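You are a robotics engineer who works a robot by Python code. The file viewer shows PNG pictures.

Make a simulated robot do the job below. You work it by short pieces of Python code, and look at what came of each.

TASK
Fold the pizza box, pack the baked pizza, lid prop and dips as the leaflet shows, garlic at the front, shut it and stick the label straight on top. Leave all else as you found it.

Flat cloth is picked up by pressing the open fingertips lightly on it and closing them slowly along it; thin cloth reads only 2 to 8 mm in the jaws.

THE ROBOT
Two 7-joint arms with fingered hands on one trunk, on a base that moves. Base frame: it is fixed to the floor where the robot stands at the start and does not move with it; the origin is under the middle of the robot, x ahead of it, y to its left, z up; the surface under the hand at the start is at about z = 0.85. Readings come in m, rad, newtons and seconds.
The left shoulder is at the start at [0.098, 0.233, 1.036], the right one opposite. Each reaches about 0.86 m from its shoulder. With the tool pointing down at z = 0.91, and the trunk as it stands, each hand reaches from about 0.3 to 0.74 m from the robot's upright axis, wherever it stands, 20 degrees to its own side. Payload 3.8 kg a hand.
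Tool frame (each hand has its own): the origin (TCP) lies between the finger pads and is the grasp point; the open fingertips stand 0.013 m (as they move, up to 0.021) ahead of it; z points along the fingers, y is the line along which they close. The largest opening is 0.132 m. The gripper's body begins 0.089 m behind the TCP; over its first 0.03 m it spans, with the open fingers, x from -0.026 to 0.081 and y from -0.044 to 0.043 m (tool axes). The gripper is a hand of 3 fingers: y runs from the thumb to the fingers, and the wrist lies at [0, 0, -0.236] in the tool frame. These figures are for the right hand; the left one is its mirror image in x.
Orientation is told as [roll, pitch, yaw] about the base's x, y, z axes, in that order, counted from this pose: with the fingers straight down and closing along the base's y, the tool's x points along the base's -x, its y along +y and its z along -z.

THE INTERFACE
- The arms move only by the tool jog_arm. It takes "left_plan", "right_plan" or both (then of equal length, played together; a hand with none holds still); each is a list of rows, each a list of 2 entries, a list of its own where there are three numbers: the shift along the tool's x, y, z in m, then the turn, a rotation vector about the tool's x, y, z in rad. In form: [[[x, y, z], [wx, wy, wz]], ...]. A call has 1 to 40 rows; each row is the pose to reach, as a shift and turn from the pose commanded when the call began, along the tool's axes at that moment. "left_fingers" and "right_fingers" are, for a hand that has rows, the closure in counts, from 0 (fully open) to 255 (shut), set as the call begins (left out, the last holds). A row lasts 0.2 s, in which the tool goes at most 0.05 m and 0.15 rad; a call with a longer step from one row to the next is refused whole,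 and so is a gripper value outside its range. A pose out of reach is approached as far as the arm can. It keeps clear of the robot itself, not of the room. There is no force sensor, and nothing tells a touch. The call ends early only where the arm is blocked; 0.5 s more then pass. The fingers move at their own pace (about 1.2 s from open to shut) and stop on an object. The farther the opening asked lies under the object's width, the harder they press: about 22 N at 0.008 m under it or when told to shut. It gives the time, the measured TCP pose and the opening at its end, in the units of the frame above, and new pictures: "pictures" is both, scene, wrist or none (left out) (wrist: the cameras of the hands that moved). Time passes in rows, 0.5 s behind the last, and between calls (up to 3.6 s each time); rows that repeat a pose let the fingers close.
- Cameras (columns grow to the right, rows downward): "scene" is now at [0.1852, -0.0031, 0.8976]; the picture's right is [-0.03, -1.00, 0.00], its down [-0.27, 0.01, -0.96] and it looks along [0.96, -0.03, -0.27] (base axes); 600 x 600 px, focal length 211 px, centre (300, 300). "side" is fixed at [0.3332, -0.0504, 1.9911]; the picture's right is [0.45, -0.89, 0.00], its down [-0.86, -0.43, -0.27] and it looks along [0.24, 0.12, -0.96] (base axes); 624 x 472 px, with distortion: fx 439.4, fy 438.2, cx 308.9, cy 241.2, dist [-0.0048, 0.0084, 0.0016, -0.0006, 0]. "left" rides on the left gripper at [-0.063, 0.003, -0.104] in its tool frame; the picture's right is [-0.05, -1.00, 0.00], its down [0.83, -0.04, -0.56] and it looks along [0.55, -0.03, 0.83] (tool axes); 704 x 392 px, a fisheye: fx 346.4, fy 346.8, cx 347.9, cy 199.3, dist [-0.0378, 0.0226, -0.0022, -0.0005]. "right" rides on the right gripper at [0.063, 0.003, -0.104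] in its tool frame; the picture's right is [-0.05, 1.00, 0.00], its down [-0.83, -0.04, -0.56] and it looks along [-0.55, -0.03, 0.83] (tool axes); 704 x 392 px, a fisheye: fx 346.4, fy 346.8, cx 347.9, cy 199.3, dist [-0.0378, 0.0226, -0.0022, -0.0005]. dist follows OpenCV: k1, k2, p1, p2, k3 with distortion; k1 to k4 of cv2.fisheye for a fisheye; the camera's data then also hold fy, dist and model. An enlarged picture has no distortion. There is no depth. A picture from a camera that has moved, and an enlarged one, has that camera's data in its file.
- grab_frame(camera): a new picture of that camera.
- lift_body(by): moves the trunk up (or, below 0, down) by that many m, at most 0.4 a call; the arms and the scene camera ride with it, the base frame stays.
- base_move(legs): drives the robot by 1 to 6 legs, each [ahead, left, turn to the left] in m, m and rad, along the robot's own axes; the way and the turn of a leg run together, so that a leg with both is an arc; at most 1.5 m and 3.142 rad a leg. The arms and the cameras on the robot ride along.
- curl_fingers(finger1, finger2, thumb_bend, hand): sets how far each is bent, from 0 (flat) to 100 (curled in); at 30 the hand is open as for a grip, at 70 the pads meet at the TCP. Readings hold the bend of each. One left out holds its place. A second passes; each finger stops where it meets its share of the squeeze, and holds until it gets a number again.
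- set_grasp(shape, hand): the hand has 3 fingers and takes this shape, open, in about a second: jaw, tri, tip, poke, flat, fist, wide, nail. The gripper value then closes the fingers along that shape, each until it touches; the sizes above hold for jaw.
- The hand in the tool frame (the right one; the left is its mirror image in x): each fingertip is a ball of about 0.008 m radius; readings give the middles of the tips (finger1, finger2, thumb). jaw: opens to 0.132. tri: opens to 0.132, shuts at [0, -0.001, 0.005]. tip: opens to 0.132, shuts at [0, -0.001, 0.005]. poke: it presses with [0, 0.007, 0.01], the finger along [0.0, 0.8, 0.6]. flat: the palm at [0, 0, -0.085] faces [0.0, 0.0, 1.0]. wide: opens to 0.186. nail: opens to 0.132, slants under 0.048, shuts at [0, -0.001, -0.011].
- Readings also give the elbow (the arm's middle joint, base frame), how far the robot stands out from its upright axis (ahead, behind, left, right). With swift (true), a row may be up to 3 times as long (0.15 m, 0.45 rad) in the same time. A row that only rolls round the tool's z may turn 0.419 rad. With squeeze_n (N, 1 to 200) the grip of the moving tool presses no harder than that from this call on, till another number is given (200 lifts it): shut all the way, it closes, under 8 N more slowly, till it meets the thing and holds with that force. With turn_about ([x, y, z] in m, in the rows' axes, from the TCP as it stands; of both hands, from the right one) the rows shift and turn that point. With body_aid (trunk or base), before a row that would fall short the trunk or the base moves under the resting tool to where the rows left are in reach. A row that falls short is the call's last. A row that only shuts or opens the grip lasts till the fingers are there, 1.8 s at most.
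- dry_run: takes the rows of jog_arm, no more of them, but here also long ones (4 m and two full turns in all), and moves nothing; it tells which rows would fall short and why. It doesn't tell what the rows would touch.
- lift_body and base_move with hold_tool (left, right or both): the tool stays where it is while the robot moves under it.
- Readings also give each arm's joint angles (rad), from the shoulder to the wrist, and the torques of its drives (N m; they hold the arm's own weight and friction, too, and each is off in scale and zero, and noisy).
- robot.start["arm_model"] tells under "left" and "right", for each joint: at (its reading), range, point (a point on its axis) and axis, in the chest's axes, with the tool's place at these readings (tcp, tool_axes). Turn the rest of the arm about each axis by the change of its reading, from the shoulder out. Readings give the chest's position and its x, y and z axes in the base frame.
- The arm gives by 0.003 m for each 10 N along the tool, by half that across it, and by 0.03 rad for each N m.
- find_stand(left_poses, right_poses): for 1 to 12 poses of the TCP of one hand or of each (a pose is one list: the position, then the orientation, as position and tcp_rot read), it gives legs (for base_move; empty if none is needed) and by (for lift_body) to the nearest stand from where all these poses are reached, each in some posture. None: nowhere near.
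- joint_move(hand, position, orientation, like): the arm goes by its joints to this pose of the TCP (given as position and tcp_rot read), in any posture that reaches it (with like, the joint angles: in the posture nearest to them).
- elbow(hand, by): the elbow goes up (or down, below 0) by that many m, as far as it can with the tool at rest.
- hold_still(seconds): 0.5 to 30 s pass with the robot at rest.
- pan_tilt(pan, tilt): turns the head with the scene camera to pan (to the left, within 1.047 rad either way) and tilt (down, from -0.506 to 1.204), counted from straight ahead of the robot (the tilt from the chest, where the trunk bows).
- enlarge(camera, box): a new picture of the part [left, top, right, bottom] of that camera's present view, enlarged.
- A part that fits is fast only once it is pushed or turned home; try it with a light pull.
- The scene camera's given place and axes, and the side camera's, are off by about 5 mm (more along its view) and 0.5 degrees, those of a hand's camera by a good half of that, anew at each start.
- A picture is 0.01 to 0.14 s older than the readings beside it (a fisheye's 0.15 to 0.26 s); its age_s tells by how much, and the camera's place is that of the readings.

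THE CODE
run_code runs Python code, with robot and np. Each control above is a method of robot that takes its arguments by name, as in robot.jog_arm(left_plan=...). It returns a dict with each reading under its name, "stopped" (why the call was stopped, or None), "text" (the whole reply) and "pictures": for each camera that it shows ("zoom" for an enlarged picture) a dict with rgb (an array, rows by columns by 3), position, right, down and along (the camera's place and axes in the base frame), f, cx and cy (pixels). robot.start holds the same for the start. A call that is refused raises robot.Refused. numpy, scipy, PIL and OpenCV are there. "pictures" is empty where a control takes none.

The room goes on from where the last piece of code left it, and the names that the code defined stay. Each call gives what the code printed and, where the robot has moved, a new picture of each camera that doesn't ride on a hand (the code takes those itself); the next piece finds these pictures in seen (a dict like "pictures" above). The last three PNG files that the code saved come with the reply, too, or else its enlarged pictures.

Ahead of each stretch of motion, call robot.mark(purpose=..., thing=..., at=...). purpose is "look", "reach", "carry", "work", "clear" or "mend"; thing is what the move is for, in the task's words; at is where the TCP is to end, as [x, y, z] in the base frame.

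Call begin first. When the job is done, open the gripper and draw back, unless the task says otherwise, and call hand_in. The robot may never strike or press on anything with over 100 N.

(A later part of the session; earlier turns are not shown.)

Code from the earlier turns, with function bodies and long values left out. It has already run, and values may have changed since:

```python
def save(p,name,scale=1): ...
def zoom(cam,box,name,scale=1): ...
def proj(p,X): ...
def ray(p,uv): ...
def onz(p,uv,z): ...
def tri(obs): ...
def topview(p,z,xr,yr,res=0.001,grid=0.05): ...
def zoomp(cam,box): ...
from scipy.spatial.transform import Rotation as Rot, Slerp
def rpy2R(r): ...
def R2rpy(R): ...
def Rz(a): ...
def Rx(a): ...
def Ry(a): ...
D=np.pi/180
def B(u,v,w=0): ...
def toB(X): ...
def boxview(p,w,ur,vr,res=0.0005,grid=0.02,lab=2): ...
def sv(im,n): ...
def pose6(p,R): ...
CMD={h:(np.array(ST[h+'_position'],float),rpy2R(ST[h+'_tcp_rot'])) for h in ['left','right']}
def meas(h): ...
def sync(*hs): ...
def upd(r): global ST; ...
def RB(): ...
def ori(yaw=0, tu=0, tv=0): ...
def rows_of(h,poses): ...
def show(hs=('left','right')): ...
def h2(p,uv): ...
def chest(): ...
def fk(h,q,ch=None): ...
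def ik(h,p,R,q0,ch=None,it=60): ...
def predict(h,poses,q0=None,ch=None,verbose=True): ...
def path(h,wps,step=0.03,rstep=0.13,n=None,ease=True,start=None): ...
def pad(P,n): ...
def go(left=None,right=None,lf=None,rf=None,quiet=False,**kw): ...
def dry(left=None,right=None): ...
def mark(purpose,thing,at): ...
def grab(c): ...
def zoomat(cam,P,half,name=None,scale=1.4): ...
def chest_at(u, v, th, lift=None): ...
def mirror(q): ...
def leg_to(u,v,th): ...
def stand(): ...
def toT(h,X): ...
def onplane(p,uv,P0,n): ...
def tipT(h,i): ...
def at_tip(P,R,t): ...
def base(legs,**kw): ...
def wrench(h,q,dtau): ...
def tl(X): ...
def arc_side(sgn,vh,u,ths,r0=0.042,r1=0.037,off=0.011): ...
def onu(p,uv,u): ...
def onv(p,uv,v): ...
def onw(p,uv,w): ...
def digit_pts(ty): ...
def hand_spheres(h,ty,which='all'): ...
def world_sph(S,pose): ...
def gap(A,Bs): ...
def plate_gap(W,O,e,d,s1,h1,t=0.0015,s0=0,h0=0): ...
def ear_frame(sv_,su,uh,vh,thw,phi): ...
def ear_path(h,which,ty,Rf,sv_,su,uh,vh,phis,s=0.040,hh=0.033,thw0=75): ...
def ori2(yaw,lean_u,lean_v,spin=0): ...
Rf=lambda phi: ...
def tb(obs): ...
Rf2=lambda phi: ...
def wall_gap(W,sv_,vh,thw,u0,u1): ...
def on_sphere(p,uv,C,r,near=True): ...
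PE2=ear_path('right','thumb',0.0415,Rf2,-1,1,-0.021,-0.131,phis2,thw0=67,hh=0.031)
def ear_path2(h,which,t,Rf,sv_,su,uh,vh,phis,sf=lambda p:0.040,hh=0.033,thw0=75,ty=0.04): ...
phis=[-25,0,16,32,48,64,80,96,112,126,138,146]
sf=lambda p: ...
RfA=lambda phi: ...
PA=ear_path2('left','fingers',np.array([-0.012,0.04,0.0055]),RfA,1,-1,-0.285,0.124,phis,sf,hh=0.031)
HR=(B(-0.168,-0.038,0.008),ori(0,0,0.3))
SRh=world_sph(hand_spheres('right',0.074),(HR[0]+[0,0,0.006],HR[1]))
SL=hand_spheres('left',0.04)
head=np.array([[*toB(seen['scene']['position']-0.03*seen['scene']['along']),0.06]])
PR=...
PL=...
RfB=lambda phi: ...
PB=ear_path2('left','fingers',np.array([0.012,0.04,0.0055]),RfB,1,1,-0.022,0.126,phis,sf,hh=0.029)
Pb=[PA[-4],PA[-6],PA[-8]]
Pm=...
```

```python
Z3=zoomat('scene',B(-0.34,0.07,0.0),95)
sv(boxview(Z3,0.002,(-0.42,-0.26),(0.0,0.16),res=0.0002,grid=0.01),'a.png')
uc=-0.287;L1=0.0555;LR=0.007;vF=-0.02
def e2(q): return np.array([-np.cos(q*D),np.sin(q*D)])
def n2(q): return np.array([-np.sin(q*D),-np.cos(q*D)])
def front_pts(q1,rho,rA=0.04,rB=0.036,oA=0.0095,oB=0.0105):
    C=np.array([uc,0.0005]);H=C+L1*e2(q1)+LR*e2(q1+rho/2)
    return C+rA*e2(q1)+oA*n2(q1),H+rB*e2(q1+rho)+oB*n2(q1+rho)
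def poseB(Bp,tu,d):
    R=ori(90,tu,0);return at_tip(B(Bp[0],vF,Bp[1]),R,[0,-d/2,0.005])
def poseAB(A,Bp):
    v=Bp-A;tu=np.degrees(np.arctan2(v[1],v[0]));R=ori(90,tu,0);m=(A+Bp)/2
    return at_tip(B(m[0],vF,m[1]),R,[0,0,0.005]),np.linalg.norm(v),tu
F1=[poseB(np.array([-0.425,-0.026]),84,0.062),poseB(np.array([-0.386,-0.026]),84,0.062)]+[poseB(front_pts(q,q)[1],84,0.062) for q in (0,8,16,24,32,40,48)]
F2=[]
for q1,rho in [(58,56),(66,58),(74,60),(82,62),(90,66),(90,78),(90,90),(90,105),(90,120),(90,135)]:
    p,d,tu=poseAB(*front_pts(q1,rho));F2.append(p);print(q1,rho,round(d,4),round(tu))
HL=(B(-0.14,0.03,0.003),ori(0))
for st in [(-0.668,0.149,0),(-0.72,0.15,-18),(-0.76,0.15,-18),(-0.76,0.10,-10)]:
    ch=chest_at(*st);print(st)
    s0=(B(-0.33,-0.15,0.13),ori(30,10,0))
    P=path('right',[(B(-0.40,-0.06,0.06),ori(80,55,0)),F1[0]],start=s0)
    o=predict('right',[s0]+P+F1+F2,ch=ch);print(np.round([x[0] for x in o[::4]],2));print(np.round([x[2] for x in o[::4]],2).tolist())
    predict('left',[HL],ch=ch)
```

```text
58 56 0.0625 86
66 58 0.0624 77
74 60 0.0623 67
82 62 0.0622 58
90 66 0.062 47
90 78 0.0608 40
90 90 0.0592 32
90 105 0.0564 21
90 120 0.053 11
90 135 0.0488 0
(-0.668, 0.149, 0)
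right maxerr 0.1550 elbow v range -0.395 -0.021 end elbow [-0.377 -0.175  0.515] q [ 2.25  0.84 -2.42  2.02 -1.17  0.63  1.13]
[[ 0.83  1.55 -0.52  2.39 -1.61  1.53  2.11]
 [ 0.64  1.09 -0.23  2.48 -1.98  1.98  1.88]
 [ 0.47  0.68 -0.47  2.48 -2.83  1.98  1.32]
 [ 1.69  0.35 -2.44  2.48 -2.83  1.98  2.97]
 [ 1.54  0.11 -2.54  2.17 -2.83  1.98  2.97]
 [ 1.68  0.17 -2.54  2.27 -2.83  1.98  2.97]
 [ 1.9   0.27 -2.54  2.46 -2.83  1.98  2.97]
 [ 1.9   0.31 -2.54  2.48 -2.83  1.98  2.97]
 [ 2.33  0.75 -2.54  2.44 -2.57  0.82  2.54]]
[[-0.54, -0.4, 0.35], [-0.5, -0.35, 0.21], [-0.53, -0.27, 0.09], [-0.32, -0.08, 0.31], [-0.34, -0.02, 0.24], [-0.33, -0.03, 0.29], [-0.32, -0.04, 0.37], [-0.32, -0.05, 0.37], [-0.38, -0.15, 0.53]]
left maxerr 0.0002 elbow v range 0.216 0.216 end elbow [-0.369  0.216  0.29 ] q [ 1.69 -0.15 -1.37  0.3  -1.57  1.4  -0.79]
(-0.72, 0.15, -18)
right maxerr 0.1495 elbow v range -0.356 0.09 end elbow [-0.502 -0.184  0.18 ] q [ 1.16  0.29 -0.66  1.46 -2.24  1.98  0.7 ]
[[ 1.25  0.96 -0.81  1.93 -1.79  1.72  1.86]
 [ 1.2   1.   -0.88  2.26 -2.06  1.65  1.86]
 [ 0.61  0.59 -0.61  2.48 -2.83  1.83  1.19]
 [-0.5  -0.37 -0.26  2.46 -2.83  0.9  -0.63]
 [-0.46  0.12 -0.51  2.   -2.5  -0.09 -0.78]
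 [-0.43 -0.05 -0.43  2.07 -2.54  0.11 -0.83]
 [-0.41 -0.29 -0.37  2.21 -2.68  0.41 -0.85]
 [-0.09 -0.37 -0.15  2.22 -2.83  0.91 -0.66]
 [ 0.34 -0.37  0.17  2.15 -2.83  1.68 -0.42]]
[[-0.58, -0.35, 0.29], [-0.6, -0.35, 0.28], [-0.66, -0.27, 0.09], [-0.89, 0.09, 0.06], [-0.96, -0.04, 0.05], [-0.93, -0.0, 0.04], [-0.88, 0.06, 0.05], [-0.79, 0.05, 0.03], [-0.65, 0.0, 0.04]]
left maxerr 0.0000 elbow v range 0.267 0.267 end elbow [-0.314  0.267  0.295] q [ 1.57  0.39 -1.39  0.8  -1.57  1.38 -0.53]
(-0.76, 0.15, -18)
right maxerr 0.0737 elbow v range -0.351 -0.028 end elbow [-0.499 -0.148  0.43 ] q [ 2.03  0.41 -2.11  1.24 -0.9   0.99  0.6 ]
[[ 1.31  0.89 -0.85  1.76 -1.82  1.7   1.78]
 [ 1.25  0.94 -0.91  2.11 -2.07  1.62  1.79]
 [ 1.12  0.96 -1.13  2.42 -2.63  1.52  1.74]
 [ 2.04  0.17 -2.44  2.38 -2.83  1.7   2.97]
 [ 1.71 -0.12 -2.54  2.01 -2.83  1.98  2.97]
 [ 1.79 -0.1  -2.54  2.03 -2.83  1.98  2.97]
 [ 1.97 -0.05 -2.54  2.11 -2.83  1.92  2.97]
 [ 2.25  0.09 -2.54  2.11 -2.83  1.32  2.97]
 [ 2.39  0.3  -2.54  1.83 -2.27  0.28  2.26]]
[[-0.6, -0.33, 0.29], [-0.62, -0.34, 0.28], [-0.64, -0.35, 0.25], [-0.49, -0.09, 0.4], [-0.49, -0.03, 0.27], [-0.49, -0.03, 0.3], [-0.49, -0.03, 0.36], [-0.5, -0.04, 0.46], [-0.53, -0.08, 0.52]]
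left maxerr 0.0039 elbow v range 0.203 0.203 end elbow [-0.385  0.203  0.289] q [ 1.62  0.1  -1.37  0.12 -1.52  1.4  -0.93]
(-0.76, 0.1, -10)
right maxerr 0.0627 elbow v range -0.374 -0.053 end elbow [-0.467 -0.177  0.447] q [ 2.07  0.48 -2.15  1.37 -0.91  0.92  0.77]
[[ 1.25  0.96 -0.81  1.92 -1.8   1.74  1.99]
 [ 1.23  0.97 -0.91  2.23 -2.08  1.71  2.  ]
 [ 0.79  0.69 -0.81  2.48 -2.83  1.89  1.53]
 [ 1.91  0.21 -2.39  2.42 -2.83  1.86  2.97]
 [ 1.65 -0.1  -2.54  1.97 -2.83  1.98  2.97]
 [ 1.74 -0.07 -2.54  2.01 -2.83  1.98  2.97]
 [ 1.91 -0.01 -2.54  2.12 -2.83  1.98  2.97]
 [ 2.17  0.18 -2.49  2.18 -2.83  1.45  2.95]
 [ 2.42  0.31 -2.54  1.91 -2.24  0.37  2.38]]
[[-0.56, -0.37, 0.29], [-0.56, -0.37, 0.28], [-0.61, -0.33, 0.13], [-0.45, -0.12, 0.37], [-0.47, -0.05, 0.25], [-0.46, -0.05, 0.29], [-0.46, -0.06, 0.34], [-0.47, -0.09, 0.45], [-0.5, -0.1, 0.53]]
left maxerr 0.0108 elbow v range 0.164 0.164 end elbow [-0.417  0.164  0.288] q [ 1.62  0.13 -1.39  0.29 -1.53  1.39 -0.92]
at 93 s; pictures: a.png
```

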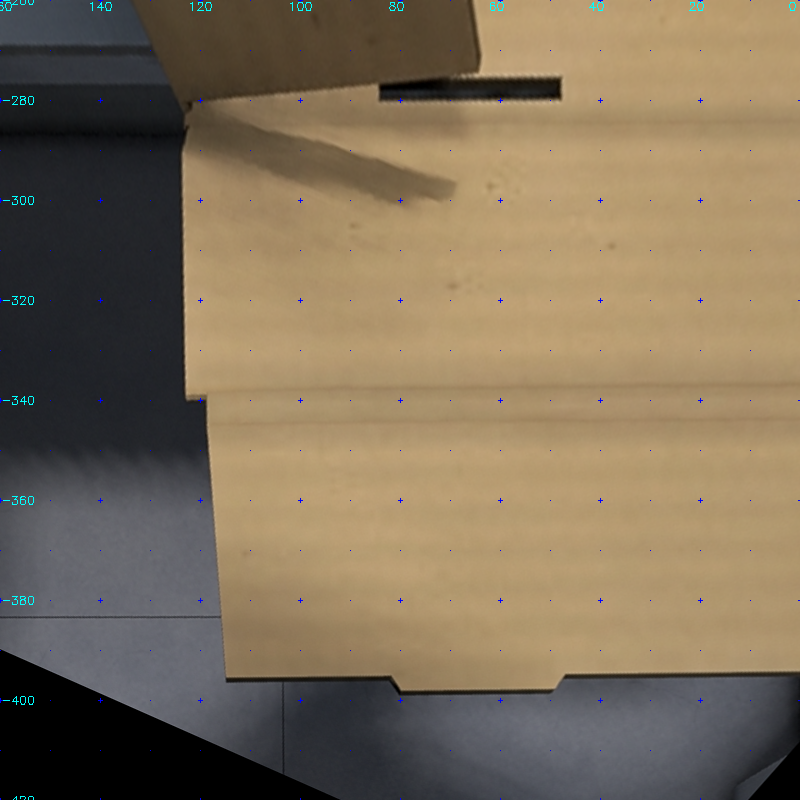

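```python
L1=0.054;uc=-0.2865
def oriF(tu,beta): return ori(90,tu,0)@Ry(beta*D)
print(RB().T@oriF(84,40)[:,2],RB().T@oriF(84,-40)[:,2])
def build(bf):
    def poseB(Bp,tu,d): return at_tip(B(Bp[0],vF,Bp[1]),oriF(tu,bf(tu)),[0,-d/2,0.005])
    def poseAB(A,Bp):
        v=Bp-A;tu=np.degrees(np.arctan2(v[1],v[0]));m=(A+Bp)/2
        return at_tip(B(m[0],vF,m[1]),oriF(tu,bf(tu)),[0,0,0.005])
    F1=[poseB(np.array([-0.42,-0.026]),84,0.062),poseB(np.array([-0.38,-0.026]),84,0.062)]+[poseB(front_pts(q,q)[1],84,0.062) for q in (0,8,16,24,32,40,48)]
    F2=[poseAB(*front_pts(q1,rho)) for q1,rho in [(58,56),(66,58),(74,60),(82,62),(90,66),(90,78),(90,90),(90,105),(90,120),(90,135)]]
    return F1,F2
sg=1 if (RB().T@oriF(84,40)[:,2])[1]>0 else -1
for st in [(-0.668,0.149,0),(-0.72,0.15,-18),(-0.75,0.15,-18)]:
  for b0 in (35,50):
    bf=lambda tu: sg*np.interp(tu,[0,50,84],[12,b0*0.8,b0])
    F1,F2=build(bf)
    ch=chest_at(*st);print(st,b0)
    s0=(B(-0.25,-0.10,0.12),ori(20,0,10))
    P=path('right',[(B(-0.37,-0.10,0.08),oriF(45,bf(60))),(B(-0.425,-0.06,0.0),oriF(75,bf(84))),F1[0]],start=s0)
    o=predict('right',[s0]+P+F1+F2,ch=ch);Q=np.array([x[0] for x in o]);print(Q.min(0).round(2),Q.max(0).round(2))
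```

```text
[ 0.76184797 -0.64278761 -0.08007345] [ 0.76184797  0.64278761 -0.08007345]
(-0.668, 0.149, 0) 35
right maxerr 0.0227 elbow v range -0.41 -0.215 end elbow [-0.45  -0.257  0.133] q [ 0.74  0.68 -0.36  1.99 -1.97  1.97  0.96]
[-1.12  0.42 -0.61  1.95 -2.83 -0.42  0.02] [ 1.    1.96  0.91  2.48 -1.55  1.97  2.13]
(-0.668, 0.149, 0) 50
right maxerr 0.0002 elbow v range -0.412 -0.193 end elbow [-0.445 -0.28   0.161] q [ 0.79  0.8  -0.47  2.   -1.88  1.85  1.01]
[-0.77  0.35 -0.61  1.91 -2.14  0.14 -1.84] [ 1.    1.81  0.35  2.47 -1.06  1.85  2.13]
(-0.72, 0.15, -18) 35
right maxerr 0.0001 elbow v range -0.396 -0.237 end elbow [-0.507 -0.237  0.219] q [ 1.24  0.5  -0.84  1.43 -1.84  1.69  0.73]
[ 0.08  0.5  -0.87  1.36 -2.75 -0.27  0.14] [ 1.38  1.29 -0.66  2.32 -1.7   1.75  1.82]
(-0.72, 0.15, -18) 50
right maxerr 0.0002 elbow v range -0.383 -0.21 end elbow [-0.505 -0.244  0.234] q [ 1.28  0.53 -0.92  1.44 -1.77  1.63  0.74]
[-0.05  0.47 -0.92  1.36 -1.98  0.48 -1.67] [ 1.38  1.16 -0.32  2.13 -1.1   1.75  1.82]
(-0.75, 0.15, -18) 35
right maxerr 0.0002 elbow v range -0.39 -0.217 end elbow [-0.522 -0.217  0.23 ] q [ 1.3   0.44 -0.84  1.26 -1.85  1.67  0.64]
[ 0.17  0.44 -0.91  1.17 -2.65 -0.26  0.1 ] [ 1.44  1.22 -0.67  2.25 -1.72  1.73  1.73]
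(-0.75, 0.15, -18) 50
right maxerr 0.0002 elbow v range -0.375 -0.211 end elbow [-0.519 -0.226  0.25 ] q [ 1.36  0.49 -0.97  1.27 -1.74  1.59  0.66]
[ 0.03  0.44 -0.97  1.17 -1.93  0.5  -1.64] [ 1.44  1.09 -0.34  2.04 -1.11  1.73  1.73]
at 93 s; pictures: none, as the robot has not moved
```

```python
vc=-0.005
def plates(q1,rho):
    C=np.array([uc,0.0005]);H=C+L1*e2(q1)+LR*e2(q1+rho/2)
    to3=lambda a:np.array([a[0],0,a[1]])
    V=np.array([0,1.,0])
    return (to3(C)+[0,vc-0.128,0],V,to3(e2(q1)),0.256,L1+0.002),(to3(H)+[0,vc-0.124,0],V,to3(e2(q1+rho)),0.248,0.051)
def solveAB(q1,rho,beta,rA=0.04,rB=0.036,vv=None):
    oA,oB=0.0095,0.0105
    for it in range(6):
        A,Bp=front_pts(q1,rho,rA,rB,oA,oB);v=Bp-A;d=np.linalg.norm(v);tu=np.degrees(np.arctan2(v[1],v[0]));m=(A+Bp)/2
        pose=at_tip(B(m[0],vF,m[1]),oriF(tu,-beta),[0,0,0.005]);P1,P2=plates(q1,rho)
        oA-=plate_gap(world_sph(hand_spheres('right',d/2,'fingers'),pose),*P1)
        oB-=plate_gap(world_sph(hand_spheres('right',d/2,'thumb'),pose),*P2)-0.001
    return pose,d,tu,oA,oB
def solveB(q1,rho,beta,tu,d,rB=0.036):
    oB=0.04
    while True:
        pose=at_tip(B(*np.insert(front_pts(q1,rho,0.04,rB,0,oB)[1],1,vF)),oriF(tu,-beta),[0,-d/2,0.005])
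        if plate_gap(world_sph(hand_spheres('right',d/2,'thumb'),pose),*plates(q1,rho)[1])<=0.001: return pose,oB
        oB-=0.0005
def clear(pose,d,q1,rho):
    Wb=world_sph(hand_spheres('right',d/2,'body'),pose);Wf=world_sph(hand_spheres('right',d/2,'fingers'),pose);P1,P2=plates(q1,rho)
    return [round(x,3) for x in (min(plate_gap(Wb,*P1),plate_gap(Wb,*P2)),wall_gap(Wb,-1,-0.134,67,-0.285,-0.02),plate_gap(Wf,*P1),plate_gap(Wf,np.array([-0.24,-0.5,-0.03]),np.array([0,1.,0]),np.array([0,0,1.]),1,0.03),gap(world_sph(hand_spheres('right',d/2),pose),world_sph(hand_spheres('left',0.074),(HL[0]+[0,0,0.011],HL[1]))))]
vF=-0.01;dj=0.064
F1=[];F2=[]
for q,be in [(0,46),(8,46),(16,45),(24,44),(32,43),(40,42),(48,40)]:
    p,oB=solveB(q,q,be,84,dj);F1.append(p);print(q,round(oB,4),clear(p,dj,q,q))
for q1,rho,be in [(60,56,38),(67,58,35),(74,60,32),(82,62,29),(90,66,26),(90,78,22),(90,90,18),(90,105,14),(90,120,10),(90,135,8)]:
    p,d,tu,oA,oB=solveAB(q1,rho,be);F2.append(p);print(q1,rho,'d',round(d,4),'tu',round(tu),round(oA,4),round(oB,4),clear(p,d,q1,rho))
ch=chest_at(-0.72,0.15,-18)
s0=(B(-0.33,-0.15,0.13),ori(20,0,0))
pre=(F1[0][0]+RB()@np.array([-0.04,-0.02,-0.006]),F1[0][1]);pre2=(F1[0][0]+RB()@np.array([-0.005,-0.002,-0.006]),F1[0][1])
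P=path('right',[(B(-0.40,-0.10,0.07),oriF(45,-38)),(pre[0]+RB()@np.array([0,-0.01,0.03]),oriF(76,-46)),pre,pre2],start=s0)
o=predict('right',[s0]+P+F1+F2,ch=ch);Q=np.array([x[0] for x in o]);print(Q.round(2))
print([round(min(plate_gap(world_sph(hand_spheres('right',dj/2),p),*pl) for pl in plates(0,0)),3) for p in P])
```

```text
0 0.0315 [0.045, 0.128, 0.094, 0.145, 0.227]
8 0.0215 [0.042, 0.122, 0.076, 0.139, 0.227]
16 0.0155 [0.041, 0.116, 0.06, 0.131, 0.214]
24 0.012 [0.042, 0.109, 0.045, 0.122, 0.197]
32 0.012 [0.043, 0.101, 0.033, 0.111, 0.181]
40 0.012 [0.04, 0.09, 0.022, 0.098, 0.163]
48 0.012 [0.037, 0.079, 0.01, 0.083, 0.145]
60 56 d 0.0659 tu 80 0.0161 0.0123 [0.031, 0.064, 0.0, 0.067, 0.121]
67 58 d 0.0656 tu 72 0.0156 0.0121 [0.036, 0.064, 0.0, 0.065, 0.109]
74 60 d 0.0652 tu 64 0.015 0.012 [0.041, 0.065, 0.0, 0.063, 0.098]
82 62 d 0.0649 tu 55 0.0145 0.0119 [0.046, 0.066, 0.0, 0.06, 0.087]
90 66 d 0.0643 tu 45 0.0138 0.0117 [0.051, 0.067, 0.0, 0.057, 0.076]
90 78 d 0.0628 tu 37 0.0127 0.0115 [0.055, 0.073, 0.0, 0.057, 0.071]
90 90 d 0.0607 tu 30 0.0117 0.0113 [0.058, 0.08, 0.0, 0.057, 0.062]
90 105 d 0.0573 tu 20 0.0107 0.0111 [0.061, 0.086, -0.0, 0.058, 0.053]
90 120 d 0.0534 tu 10 0.0099 0.0109 [0.064, 0.092, -0.0, 0.058, 0.048]
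90 135 d 0.0491 tu -1 0.0095 0.0108 [0.065, 0.094, 0.0, 0.059, 0.049]
right maxerr 0.0002 elbow v range -0.399 -0.193 end elbow [-0.474 -0.193  0.433] q [ 2.    0.55 -2.03  1.44  2.22 -0.91 -2.5 ]
[[ 1.3   0.87 -0.83  1.75 -1.7   1.85  1.98]
 [ 1.28  0.9  -0.81  1.81 -1.72  1.81  1.93]
 [ 1.25  0.94 -0.8   1.88 -1.74  1.77  1.88]
 [ 1.22  0.97 -0.78  1.94 -1.77  1.72  1.83]
 [ 1.18  1.   -0.76  2.   -1.79  1.67  1.77]
 [ 1.14  1.04 -0.74  2.06 -1.81  1.61  1.7 ]
 [ 1.09  1.07 -0.72  2.12 -1.84  1.54  1.62]
 [ 1.03  1.11 -0.69  2.18 -1.87  1.45  1.54]
 [ 0.97  1.15 -0.67  2.22 -1.89  1.36  1.45]
 [ 0.89  1.19 -0.64  2.27 -1.91  1.25  1.34]
 [ 0.81  1.23 -0.62  2.3  -1.93  1.13  1.22]
 [ 0.73  1.27 -0.6   2.32 -1.94  1.01  1.09]
 [ 0.65  1.3  -0.59  2.32 -1.92  0.88  0.93]
 [ 0.58  1.32 -0.6   2.32 -1.88  0.75  0.75]
 [ 0.53  1.34 -0.61  2.3  -1.8   0.63  0.53]
 [ 0.49  1.34 -0.64  2.27 -1.67  0.53  0.26]
 [ 0.42  1.33 -0.65  2.25 -1.6   0.43  0.03]
 [ 0.33  1.28 -0.67  2.23 -1.55  0.31 -0.21]
 [ 0.22  1.17 -0.66  2.18 -1.38  0.27 -0.59]
 [ 0.08  0.98 -0.55  2.1  -1.23  0.37 -0.98]
 [-0.01  0.8  -0.47  1.99 -1.14  0.5  -1.28]
 [-0.06  0.65 -0.41  1.87 -1.07  0.63 -1.54]
 [-0.08  0.53 -0.37  1.76 -1.02  0.73 -1.75]
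 [-0.05  0.52 -0.39  1.74 -1.03  0.71 -1.74]
 [ 0.02  0.49 -0.42  1.7  -1.06  0.68 -1.72]
 [ 0.03  0.5  -0.43  1.72 -1.07  0.66 -1.69]
 [ 0.02  0.56 -0.44  1.84 -1.1   0.6  -1.58]
 [ 0.04  0.62 -0.46  1.93 -1.15  0.52 -1.48]
 [ 0.08  0.67 -0.49  1.99 -1.19  0.44 -1.36]
 [ 0.13  0.71 -0.53  2.02 -1.25  0.36 -1.26]
 [ 0.2   0.75 -0.58  2.04 -1.31  0.28 -1.14]
 [ 0.3   0.82 -0.69  2.05 -1.42  0.15 -0.96]
 [ 0.75  1.05 -1.2   2.07 -1.15 -0.26 -0.92]
 [ 1.01  1.1  -1.44  2.13 -0.72 -0.4  -1.09]
 [ 1.24  1.1  -1.6   2.17 -0.41 -0.48 -1.16]
 [ 1.47  1.07 -1.75  2.16 -0.09 -0.5  -1.19]
 [ 1.72  1.   -1.92  2.1   0.25 -0.44 -1.22]
 [ 1.91  0.91 -2.06  2.05  0.5  -0.41 -1.23]
 [ 2.11  0.76 -2.24  1.97  0.8  -0.29 -1.27]
 [ 2.2   0.63 -2.31  1.84  1.76 -0.27 -2.04]
 [ 2.08  0.63 -2.12  1.66  2.04 -0.62 -2.34]
 [ 2.    0.55 -2.03  1.44  2.22 -0.91 -2.5 ]]
[0.114, 0.112, 0.11, 0.107, 0.103, 0.099, 0.094, 0.089, 0.083, 0.075, 0.068, 0.059, 0.051, 0.043, 0.035, 0.025, 0.014, 0.019, 0.016, 0.007, 0.018, 0.033, 0.025, 0.008]
at 93 s; pictures: none, as the robot has not moved
```

```python
Pb=[PB[-4],PB[-6],PB[-8]]
PL=Pb+path('left',[(PB[-8][0]+RB()@np.array([0.004,0.002,0.045]),PB[-8][1]),(B(-0.07,0.17,0.125),ori(5,8,-8))],start=Pb[-1],step=0.03)
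PR=[CMD['right']]*2+path('right',[(B(-0.17,-0.036,0.05),ori(0)),(B(-0.215,-0.01,0.135),ori(38,0,0))],n=len(PL)-2)
print([round(gap(world_sph(hand_spheres('left',0.074),a),world_sph(hand_spheres('right',0.074),b)),3) for a,b in zip(PL,PR)])
dry(PL,PR)
mark('clear','pizza box ears',PL[-1][0])
go(PL,PR)
mark('reach','pizza box front wall',B(-0.33,-0.15,0.135))
r=base([leg_to(-0.72,0.15,-18)]);show()
sv(boxview(zoomp('side',[180,220,420,470]),0.002,(-0.44,0.10),(-0.25,0.25),res=0.0006,grid=0.02),'a.png')
```

```text
[0.038, 0.067, 0.093, 0.097, 0.098, 0.098, 0.104, 0.115, 0.128, 0.141]
dry: every row is in reach
Traceback (most recent call last):
  File "code60", line 7, in <module>
    go(PL,PR)
    ~~^^^^^^^
  File "code10", line 73, in go
    r=upd(robot.jog_arm(**a,**kw))
          ~~~~~~~~~~~~~^^^^^^^^^^
Refused: row 1 steps farther than a row can; nothing moved
at 93 s; pictures: scene, side
```

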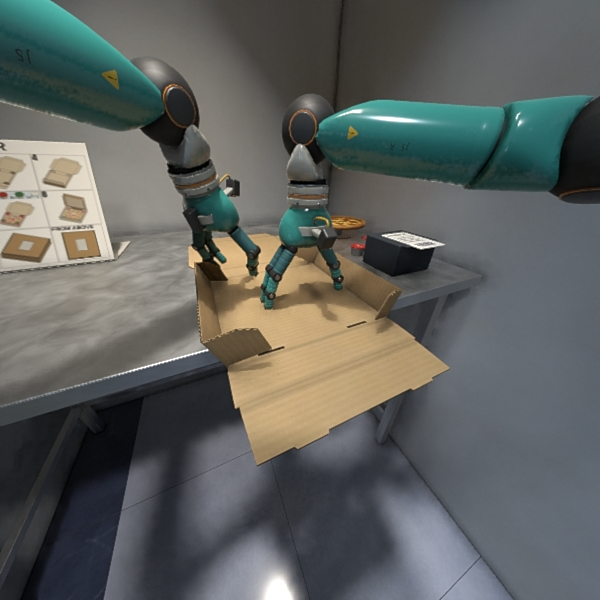

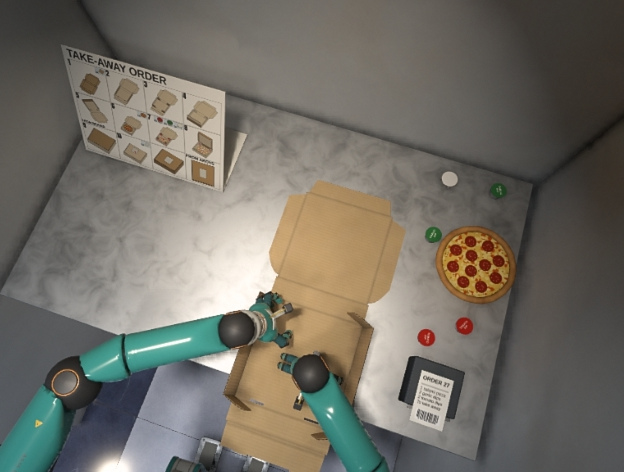

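```python
def interp(a,b,t):
    return (a[0]+(b[0]-a[0])*t,Rot.from_rotvec(Rot.from_matrix(b[1]@a[1].T).as_rotvec()*t).as_matrix()@a[1])
def densify(pl):
    n=len(next(iter(pl.values())));out={h:[] for h in pl};prev={h:CMD[h] for h in pl}
    for i in range(n):
        k=max(int(np.ceil(max(np.linalg.norm(P[i][0]-prev[h][0])/0.049,Rot.from_matrix(P[i][1]@prev[h][1].T).magnitude()/0.148,1e-6))) for h,P in pl.items())
        for h,P in pl.items():
            out[h]+=[interp(prev[h],P[i],(j+1)/k) for j in range(k)];prev[h]=P[i]
    return out
def go(left=None,right=None,lf=None,rf=None,quiet=False,**kw):
    n=max(len(left or []),len(right or []))
    pl={}
    if left: pl['left']=pad(left,n)
    if right: pl['right']=pad(right,n)
    pl=densify(pl);n=len(next(iter(pl.values())))
    for i in range(0,n,40):
        a={h+'_plan':rows_of(h,P[i:i+40]) for h,P in pl.items()}
        if i==0:
            if lf is not None: a['left_fingers']=int(lf)
            if rf is not None: a['right_fingers']=int(rf)
        r=upd(robot.jog_arm(**a,**kw))
        if r['stopped']:
            print('STOPPED',r['stopped']);print(r['text'][:400]);sync(*pl.keys());show(tuple(pl.keys()));raise RuntimeError('stopped')
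        for h,P in pl.items(): CMD[h]=P[i:i+40][-1]
    if not quiet: show(tuple(pl.keys()))
    return r
mark('clear','pizza box ears',PL[-1][0])
go(PL,PR)
mark('reach','pizza box front wall',B(-0.33,-0.15,0.135))
r=base([leg_to(-0.72,0.15,-18)]);show()
sv(boxview(zoomp('side',[180,220,420,470]),0.002,(-0.44,0.10),(-0.25,0.25),res=0.0006,grid=0.02),'a.png')
```

```text
left B [-71.4 169.9 124.7] err [-1.4 -0.1 -0.3] roterr [0.4 0.  0.1] w 0.0646 elb [-314.  414.  355.] q [ 1.7   0.52 -1.29  1.06 -1.56  1.38 -0.59]
    tips(B) [[-62.8, 210.6, 115.5], [-85.9, 207.6, 112.4], [-66.8, 129.1, 126.5]] tq [19.34, 5.19, 3.74, 2.61, -0.47, -0.2, -0.21]
right B [-217.    -8.2  134. ] err [-2.   1.8 -1. ] roterr [ 0.  0. -0.] w 0.1314 elb [-368. -262.  317.] q [ 1.4   0.94 -0.96  1.8  -1.61  1.75  2.04]
    tips(B) [[-271.4, 42.4, 127.9], [-253.1, 58.0, 129.7], [-170.5, -67.2, 130.2]] tq [14.41, 5.07, 6.75, 0.1, 0.05, 0.06, 0.04]
stopped: None
stand [-0.719  0.154] -18.1 out [0.669, 0.28, 0.329, 0.482]
left B [-144.5  -17.2  123.6] err [0. 0. 0.] roterr [0. 0. 0.] w 0.0646 elb [-302.  291.  354.] q [ 1.7   0.52 -1.28  1.05 -1.56  1.38 -0.59]
    tips(B) [[-123.8, 18.8, 114.1], [-146.7, 23.1, 111.1], [-152.9, -57.4, 125.7]] tq [20.69, 5.38, 4.07, 2.8, -0.32, -0.15, -0.15]
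right B [-337.8 -142.2  133.9] err [0. 0. 0.] roterr [0. 0. 0.] w 0.1314 elb [-559. -334.  317.] q [ 1.4   0.94 -0.96  1.8  -1.61  1.75  2.04]
    tips(B) [[-373.7, -77.0, 127.8], [-351.4, -68.0, 129.6], [-312.2, -212.7, 130.0]] tq [13.84, 4.77, 6.74, 0.17, 0.01, -0.02, 0.02]
at 99 s; pictures: scene, side, a.png
```

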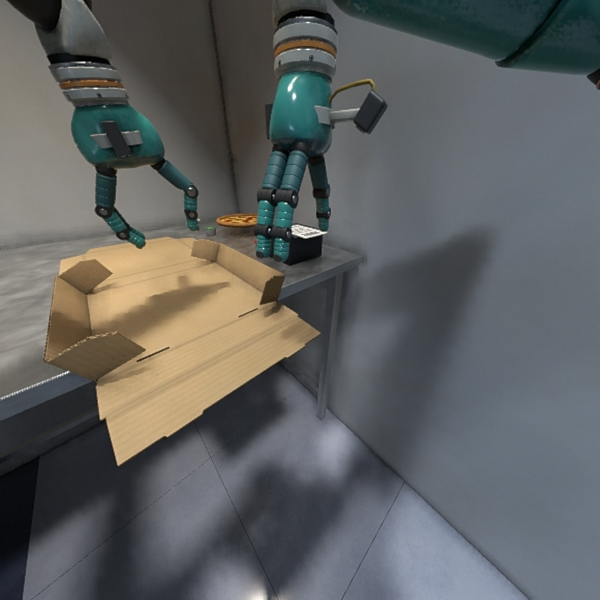

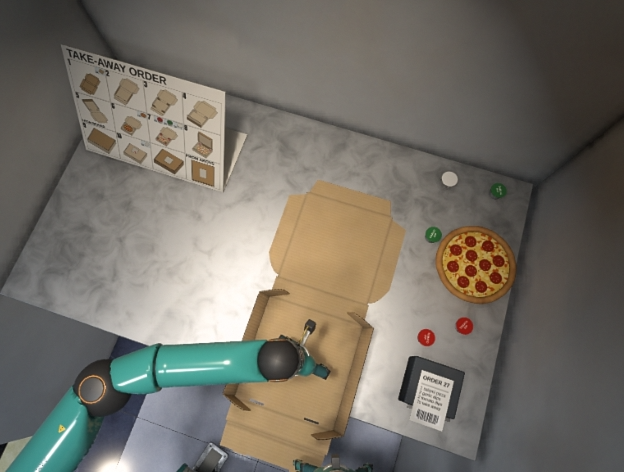

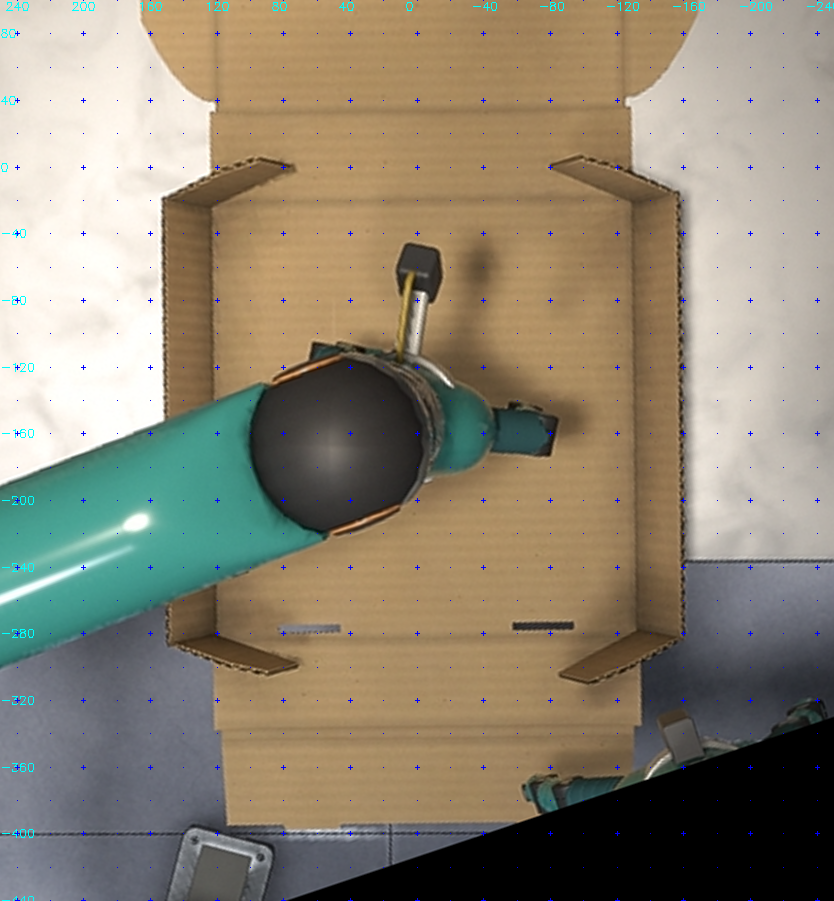

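```python
HL=(B(-0.14,0.018,0.003),ori(0))
pre=(F1[0][0]+RB()@np.array([-0.048,-0.02,-0.004]),F1[0][1]);pre2=(F1[0][0]+RB()@np.array([-0.005,-0.002,-0.004]),F1[0][1])
PR=path('right',[(B(-0.41,-0.10,0.075),oriF(45,-38)),(pre[0]+RB()@np.array([0,-0.012,0.035]),oriF(76,-46)),pre,pre2],rstep=0.14)
PL=path('left',[(B(-0.14,0.018,0.06),ori(0)),(B(-0.14,0.018,0.02),ori(0)),HL],n=14)
print(len(PR),[round(min(plate_gap(world_sph(hand_spheres('right',dj/2),p),*pl) for pl in plates(0,0)),3) for p in PR])
dry(PL,PR+F1+F2);dry(None,PR)
o=predict('right',PR+F1+F2)
```

```text
23 [0.117, 0.115, 0.113, 0.11, 0.106, 0.101, 0.096, 0.089, 0.082, 0.075, 0.067, 0.058, 0.05, 0.043, 0.033, 0.023, 0.029, 0.02, 0.017, 0.03, 0.036, 0.025, 0.007]
dry: every row is in reach
dry: every row is in reach
right maxerr 0.0002 elbow v range -0.409 -0.113 end elbow [-0.471 -0.113  0.485] q [ 2.25  0.34 -2.48  1.43 -0.25  0.7   0.23]
at 99 s; pictures: scene, side
```

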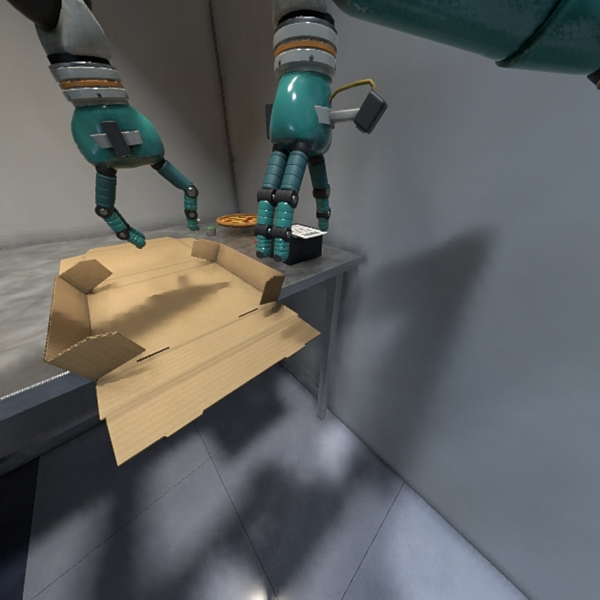

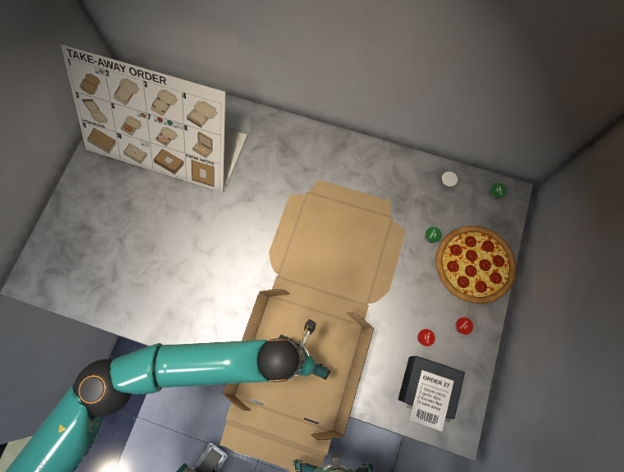

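```python
PR=path('right',[(B(-0.39,-0.035,0.07),oriF(35,-25)),(B(-0.43,-0.02,0.02),oriF(62,-40)),(pre[0]+RB()@np.array([0.0,0.01,0.012]),oriF(80,-46)),pre2],rstep=0.14)
g=[round(min(plate_gap(world_sph(hand_spheres('right',dj/2),p),*pl) for pl in plates(0,0)),3) for p in PR];print(g)
o=predict('right',PR);print(np.round([x[2] for x in o],3).tolist())
dry(PL,PR)
if min(g[:-1])>0.008 and min(x[2][1] for x in o)>-0.395:
    mark('reach','pizza box front wall',PR[-1][0])
    go(PL,PR,lf=0,rf=164)
    Z3=zoomat('scene',B(-0.36,-0.02,0.0),130,'a.png');save(grab('right'),'b.png',1.5)
```

```text
[0.117, 0.114, 0.111, 0.106, 0.101, 0.094, 0.087, 0.078, 0.069, 0.059, 0.049, 0.039, 0.03, 0.023, 0.021, 0.025, 0.031, 0.014, 0.019, 0.029, 0.022, 0.007]
right maxerr 0.0001 elbow v range -0.391 -0.327 end elbow [-0.769 -0.327  0.109] q [ 0.38  0.89 -1.08  1.73 -2.83 -0.43  0.38]
[[-0.563, -0.337, 0.315], [-0.566, -0.339, 0.313], [-0.569, -0.341, 0.31], [-0.574, -0.344, 0.306], [-0.579, -0.348, 0.302], [-0.586, -0.352, 0.297], [-0.595, -0.356, 0.291], [-0.605, -0.362, 0.284], [-0.618, -0.367, 0.276], [-0.633, -0.373, 0.269], [-0.649, -0.379, 0.263], [-0.666, -0.384, 0.259], [-0.689, -0.389, 0.251], [-0.721, -0.391, 0.234], [-0.752, -0.389, 0.217], [-0.78, -0.382, 0.196], [-0.803, -0.37, 0.173], [-0.812, -0.359, 0.155], [-0.811, -0.349, 0.14], [-0.805, -0.343, 0.13], [-0.791, -0.335, 0.12], [-0.769, -0.327, 0.109]]
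dry: every row is in reach
left B [-140.    17.9   13.3] err [ 0.  -0.1 10.3] roterr [ 0.3 -0.3 -0. ] w 0.1313 elb [-318.  250.  301.] q [ 1.59  0.35 -1.38  0.74 -1.58  1.4  -0.55]
    tips(B) [[-127.4, 91.3, 8.3], [-152.0, 92.0, 8.1], [-140.0, -58.2, 8.6]] tq [8.63, 2.63, -1.3, 2.91, -0.31, -0.86, -0.16]
right B [-395.7  -17.4  -66.1] err [-0.4 -1.8  0.4] roterr [-0.2 -0.2  0.1] w 0.0465 elb [-742. -339.  130.] q [ 0.51  0.94 -1.26  1.73 -2.52 -0.49  0.14]
    tips(B) [[-386.6, -22.3, -99.6], [-403.9, -5.5, -96.3], [-390.2, -14.2, -35.4]] tq [7.45, 6.67, 4.2, 3.41, -0.06, -0.94, 0.02]
at 104 s; pictures: scene, side, a.png, b.png
```

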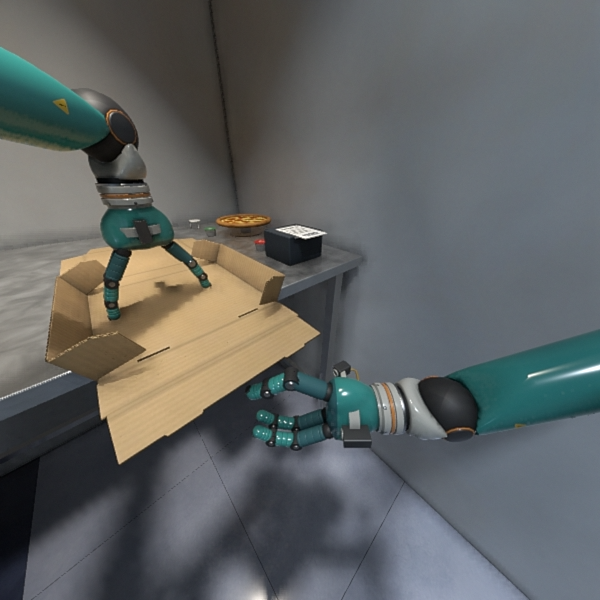

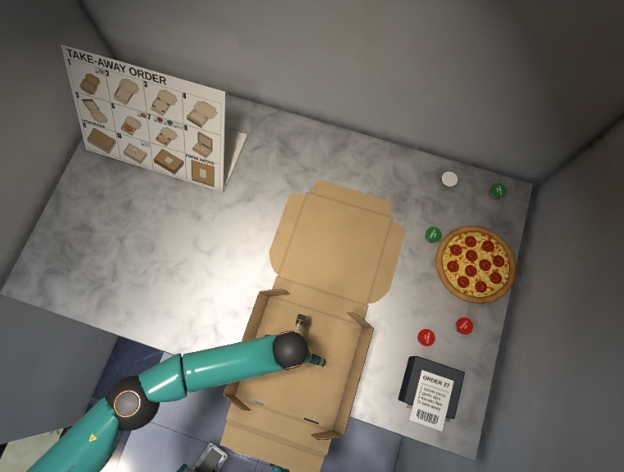

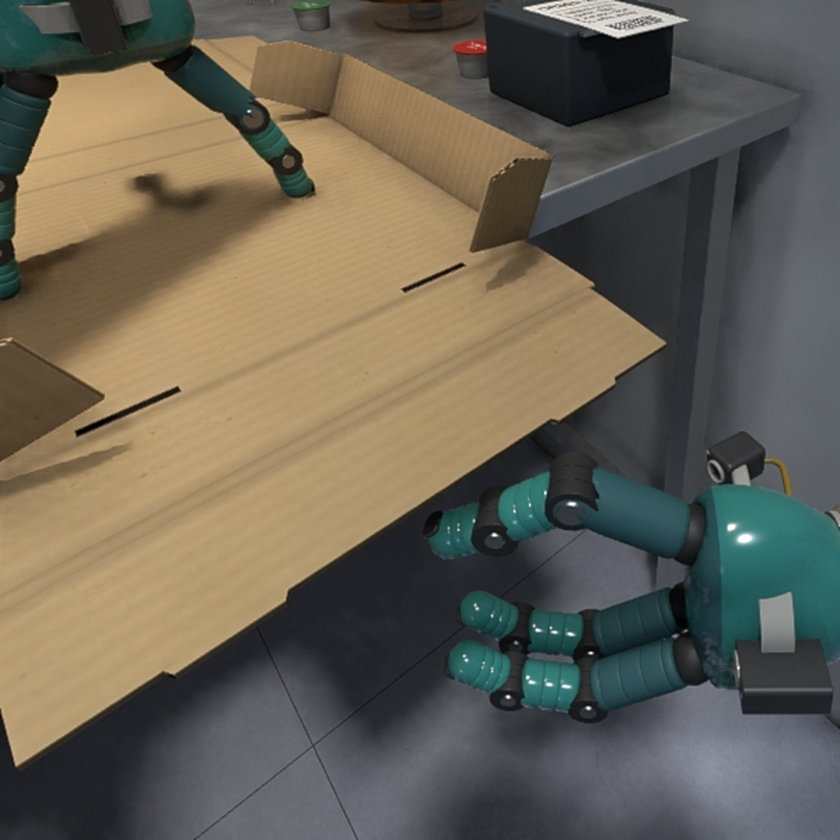

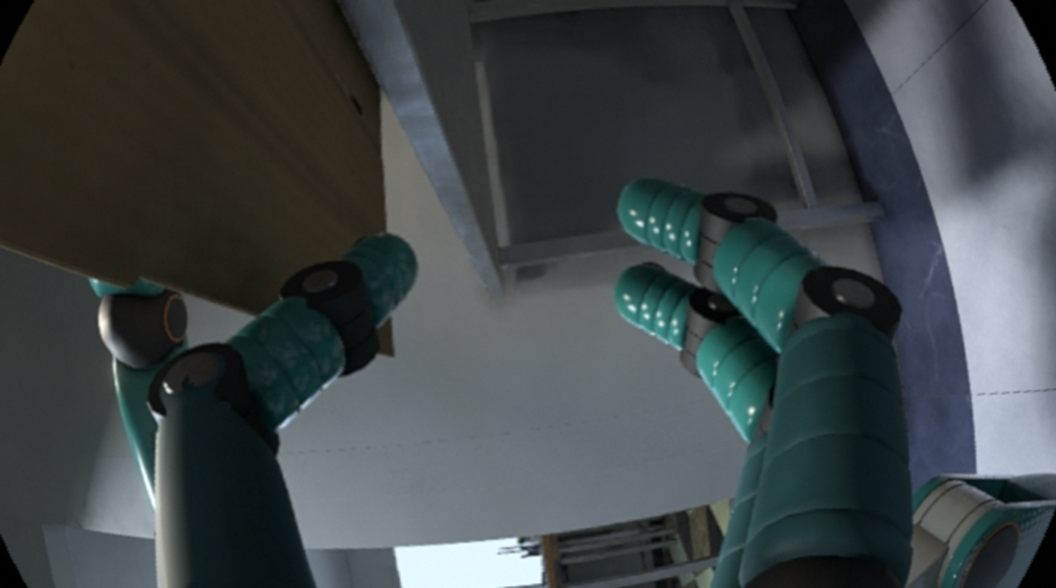

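```python
F1[0]=(F1[0][0]+RB()@np.array([0.008,0,0]),F1[0][1]);F1[1]=(F1[1][0]+RB()@np.array([0.003,0,-0.002]),F1[1][1])
dry(None,F1+F2)
o=predict('right',F1+F2);print(np.round([np.r_[x[0],x[2]] for x in o],2))
mark('work','fold front wall',F1[-1][0])
PR=[F1[0],interp(F1[0],F1[1],0.5),F1[1],interp(F1[1],F1[2],0.5)]+F1[2:]
go(None,PR)
Z3=zoomat('scene',B(-0.31,-0.02,0.04),130,'a.png');save(grab('right'),'b.png',1.5)
zoomat('side',B(-0.30,-0.0,0.03),70,'c.png');
```

```text
dry: every row is in reach
right maxerr 0.0001 elbow v range -0.354 -0.203 end elbow [-0.504 -0.203  0.191] q [ 1.18  0.36 -0.69  1.43 -2.05  1.85  0.72]
[[ 0.53  0.92 -1.26  1.72 -2.52 -0.48  0.16 -0.73 -0.34  0.13]
 [ 0.51  0.98 -1.21  1.84 -2.49 -0.41  0.13 -0.75 -0.35  0.14]
 [ 0.47  1.01 -1.13  1.94 -2.44 -0.33  0.1  -0.76 -0.35  0.15]
 [ 0.46  1.02 -1.07  2.   -2.4  -0.25  0.08 -0.76 -0.35  0.15]
 [ 0.45  1.01 -1.    2.03 -2.37 -0.19  0.07 -0.76 -0.35  0.15]
 [ 0.45  0.98 -0.95  2.05 -2.35 -0.12  0.06 -0.76 -0.35  0.14]
 [ 0.43  0.93 -0.86  2.05 -2.34 -0.04  0.04 -0.76 -0.34  0.13]
 [ 0.42  0.86 -0.76  2.06 -2.31  0.14  0.05 -0.75 -0.33  0.11]
 [ 0.39  0.75 -0.62  2.11 -2.35  0.44  0.15 -0.75 -0.3   0.09]
 [ 0.43  0.69 -0.56  2.14 -2.4   0.7   0.28 -0.73 -0.29  0.08]
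 [ 0.53  0.64 -0.55  2.14 -2.4   0.94  0.41 -0.69 -0.28  0.09]
 [ 0.66  0.61 -0.55  2.08 -2.35  1.16  0.53 -0.65 -0.28  0.1 ]
 [ 0.76  0.58 -0.58  2.04 -2.34  1.32  0.62 -0.62 -0.27  0.11]
 [ 0.86  0.54 -0.61  1.96 -2.3   1.47  0.69 -0.59 -0.26  0.13]
 [ 0.97  0.49 -0.64  1.83 -2.23  1.62  0.74 -0.56 -0.25  0.15]
 [ 1.09  0.43 -0.67  1.65 -2.14  1.75  0.75 -0.53 -0.23  0.17]
 [ 1.18  0.36 -0.69  1.43 -2.05  1.85  0.72 -0.5  -0.2   0.19]]
right B [-342.1  -13.9   54. ] err [-2.  -0.6  1.1] roterr [ 0.1 -0.3  0.1] w 0.0469 elb [-757. -341.  126.] q [ 0.43  0.93 -0.87  2.06 -2.25 -0.04 -0.05]
    tips(B) [[-333.5, -19.9, 20.6], [-348.9, -1.3, 23.7], [-336.0, -11.3, 86.8]] tq [8.26, 5.3, 6.56, 3.93, -0.03, -1.19, 0.0]
at 107 s; pictures: scene, side, a.png, b.png, c.png
```

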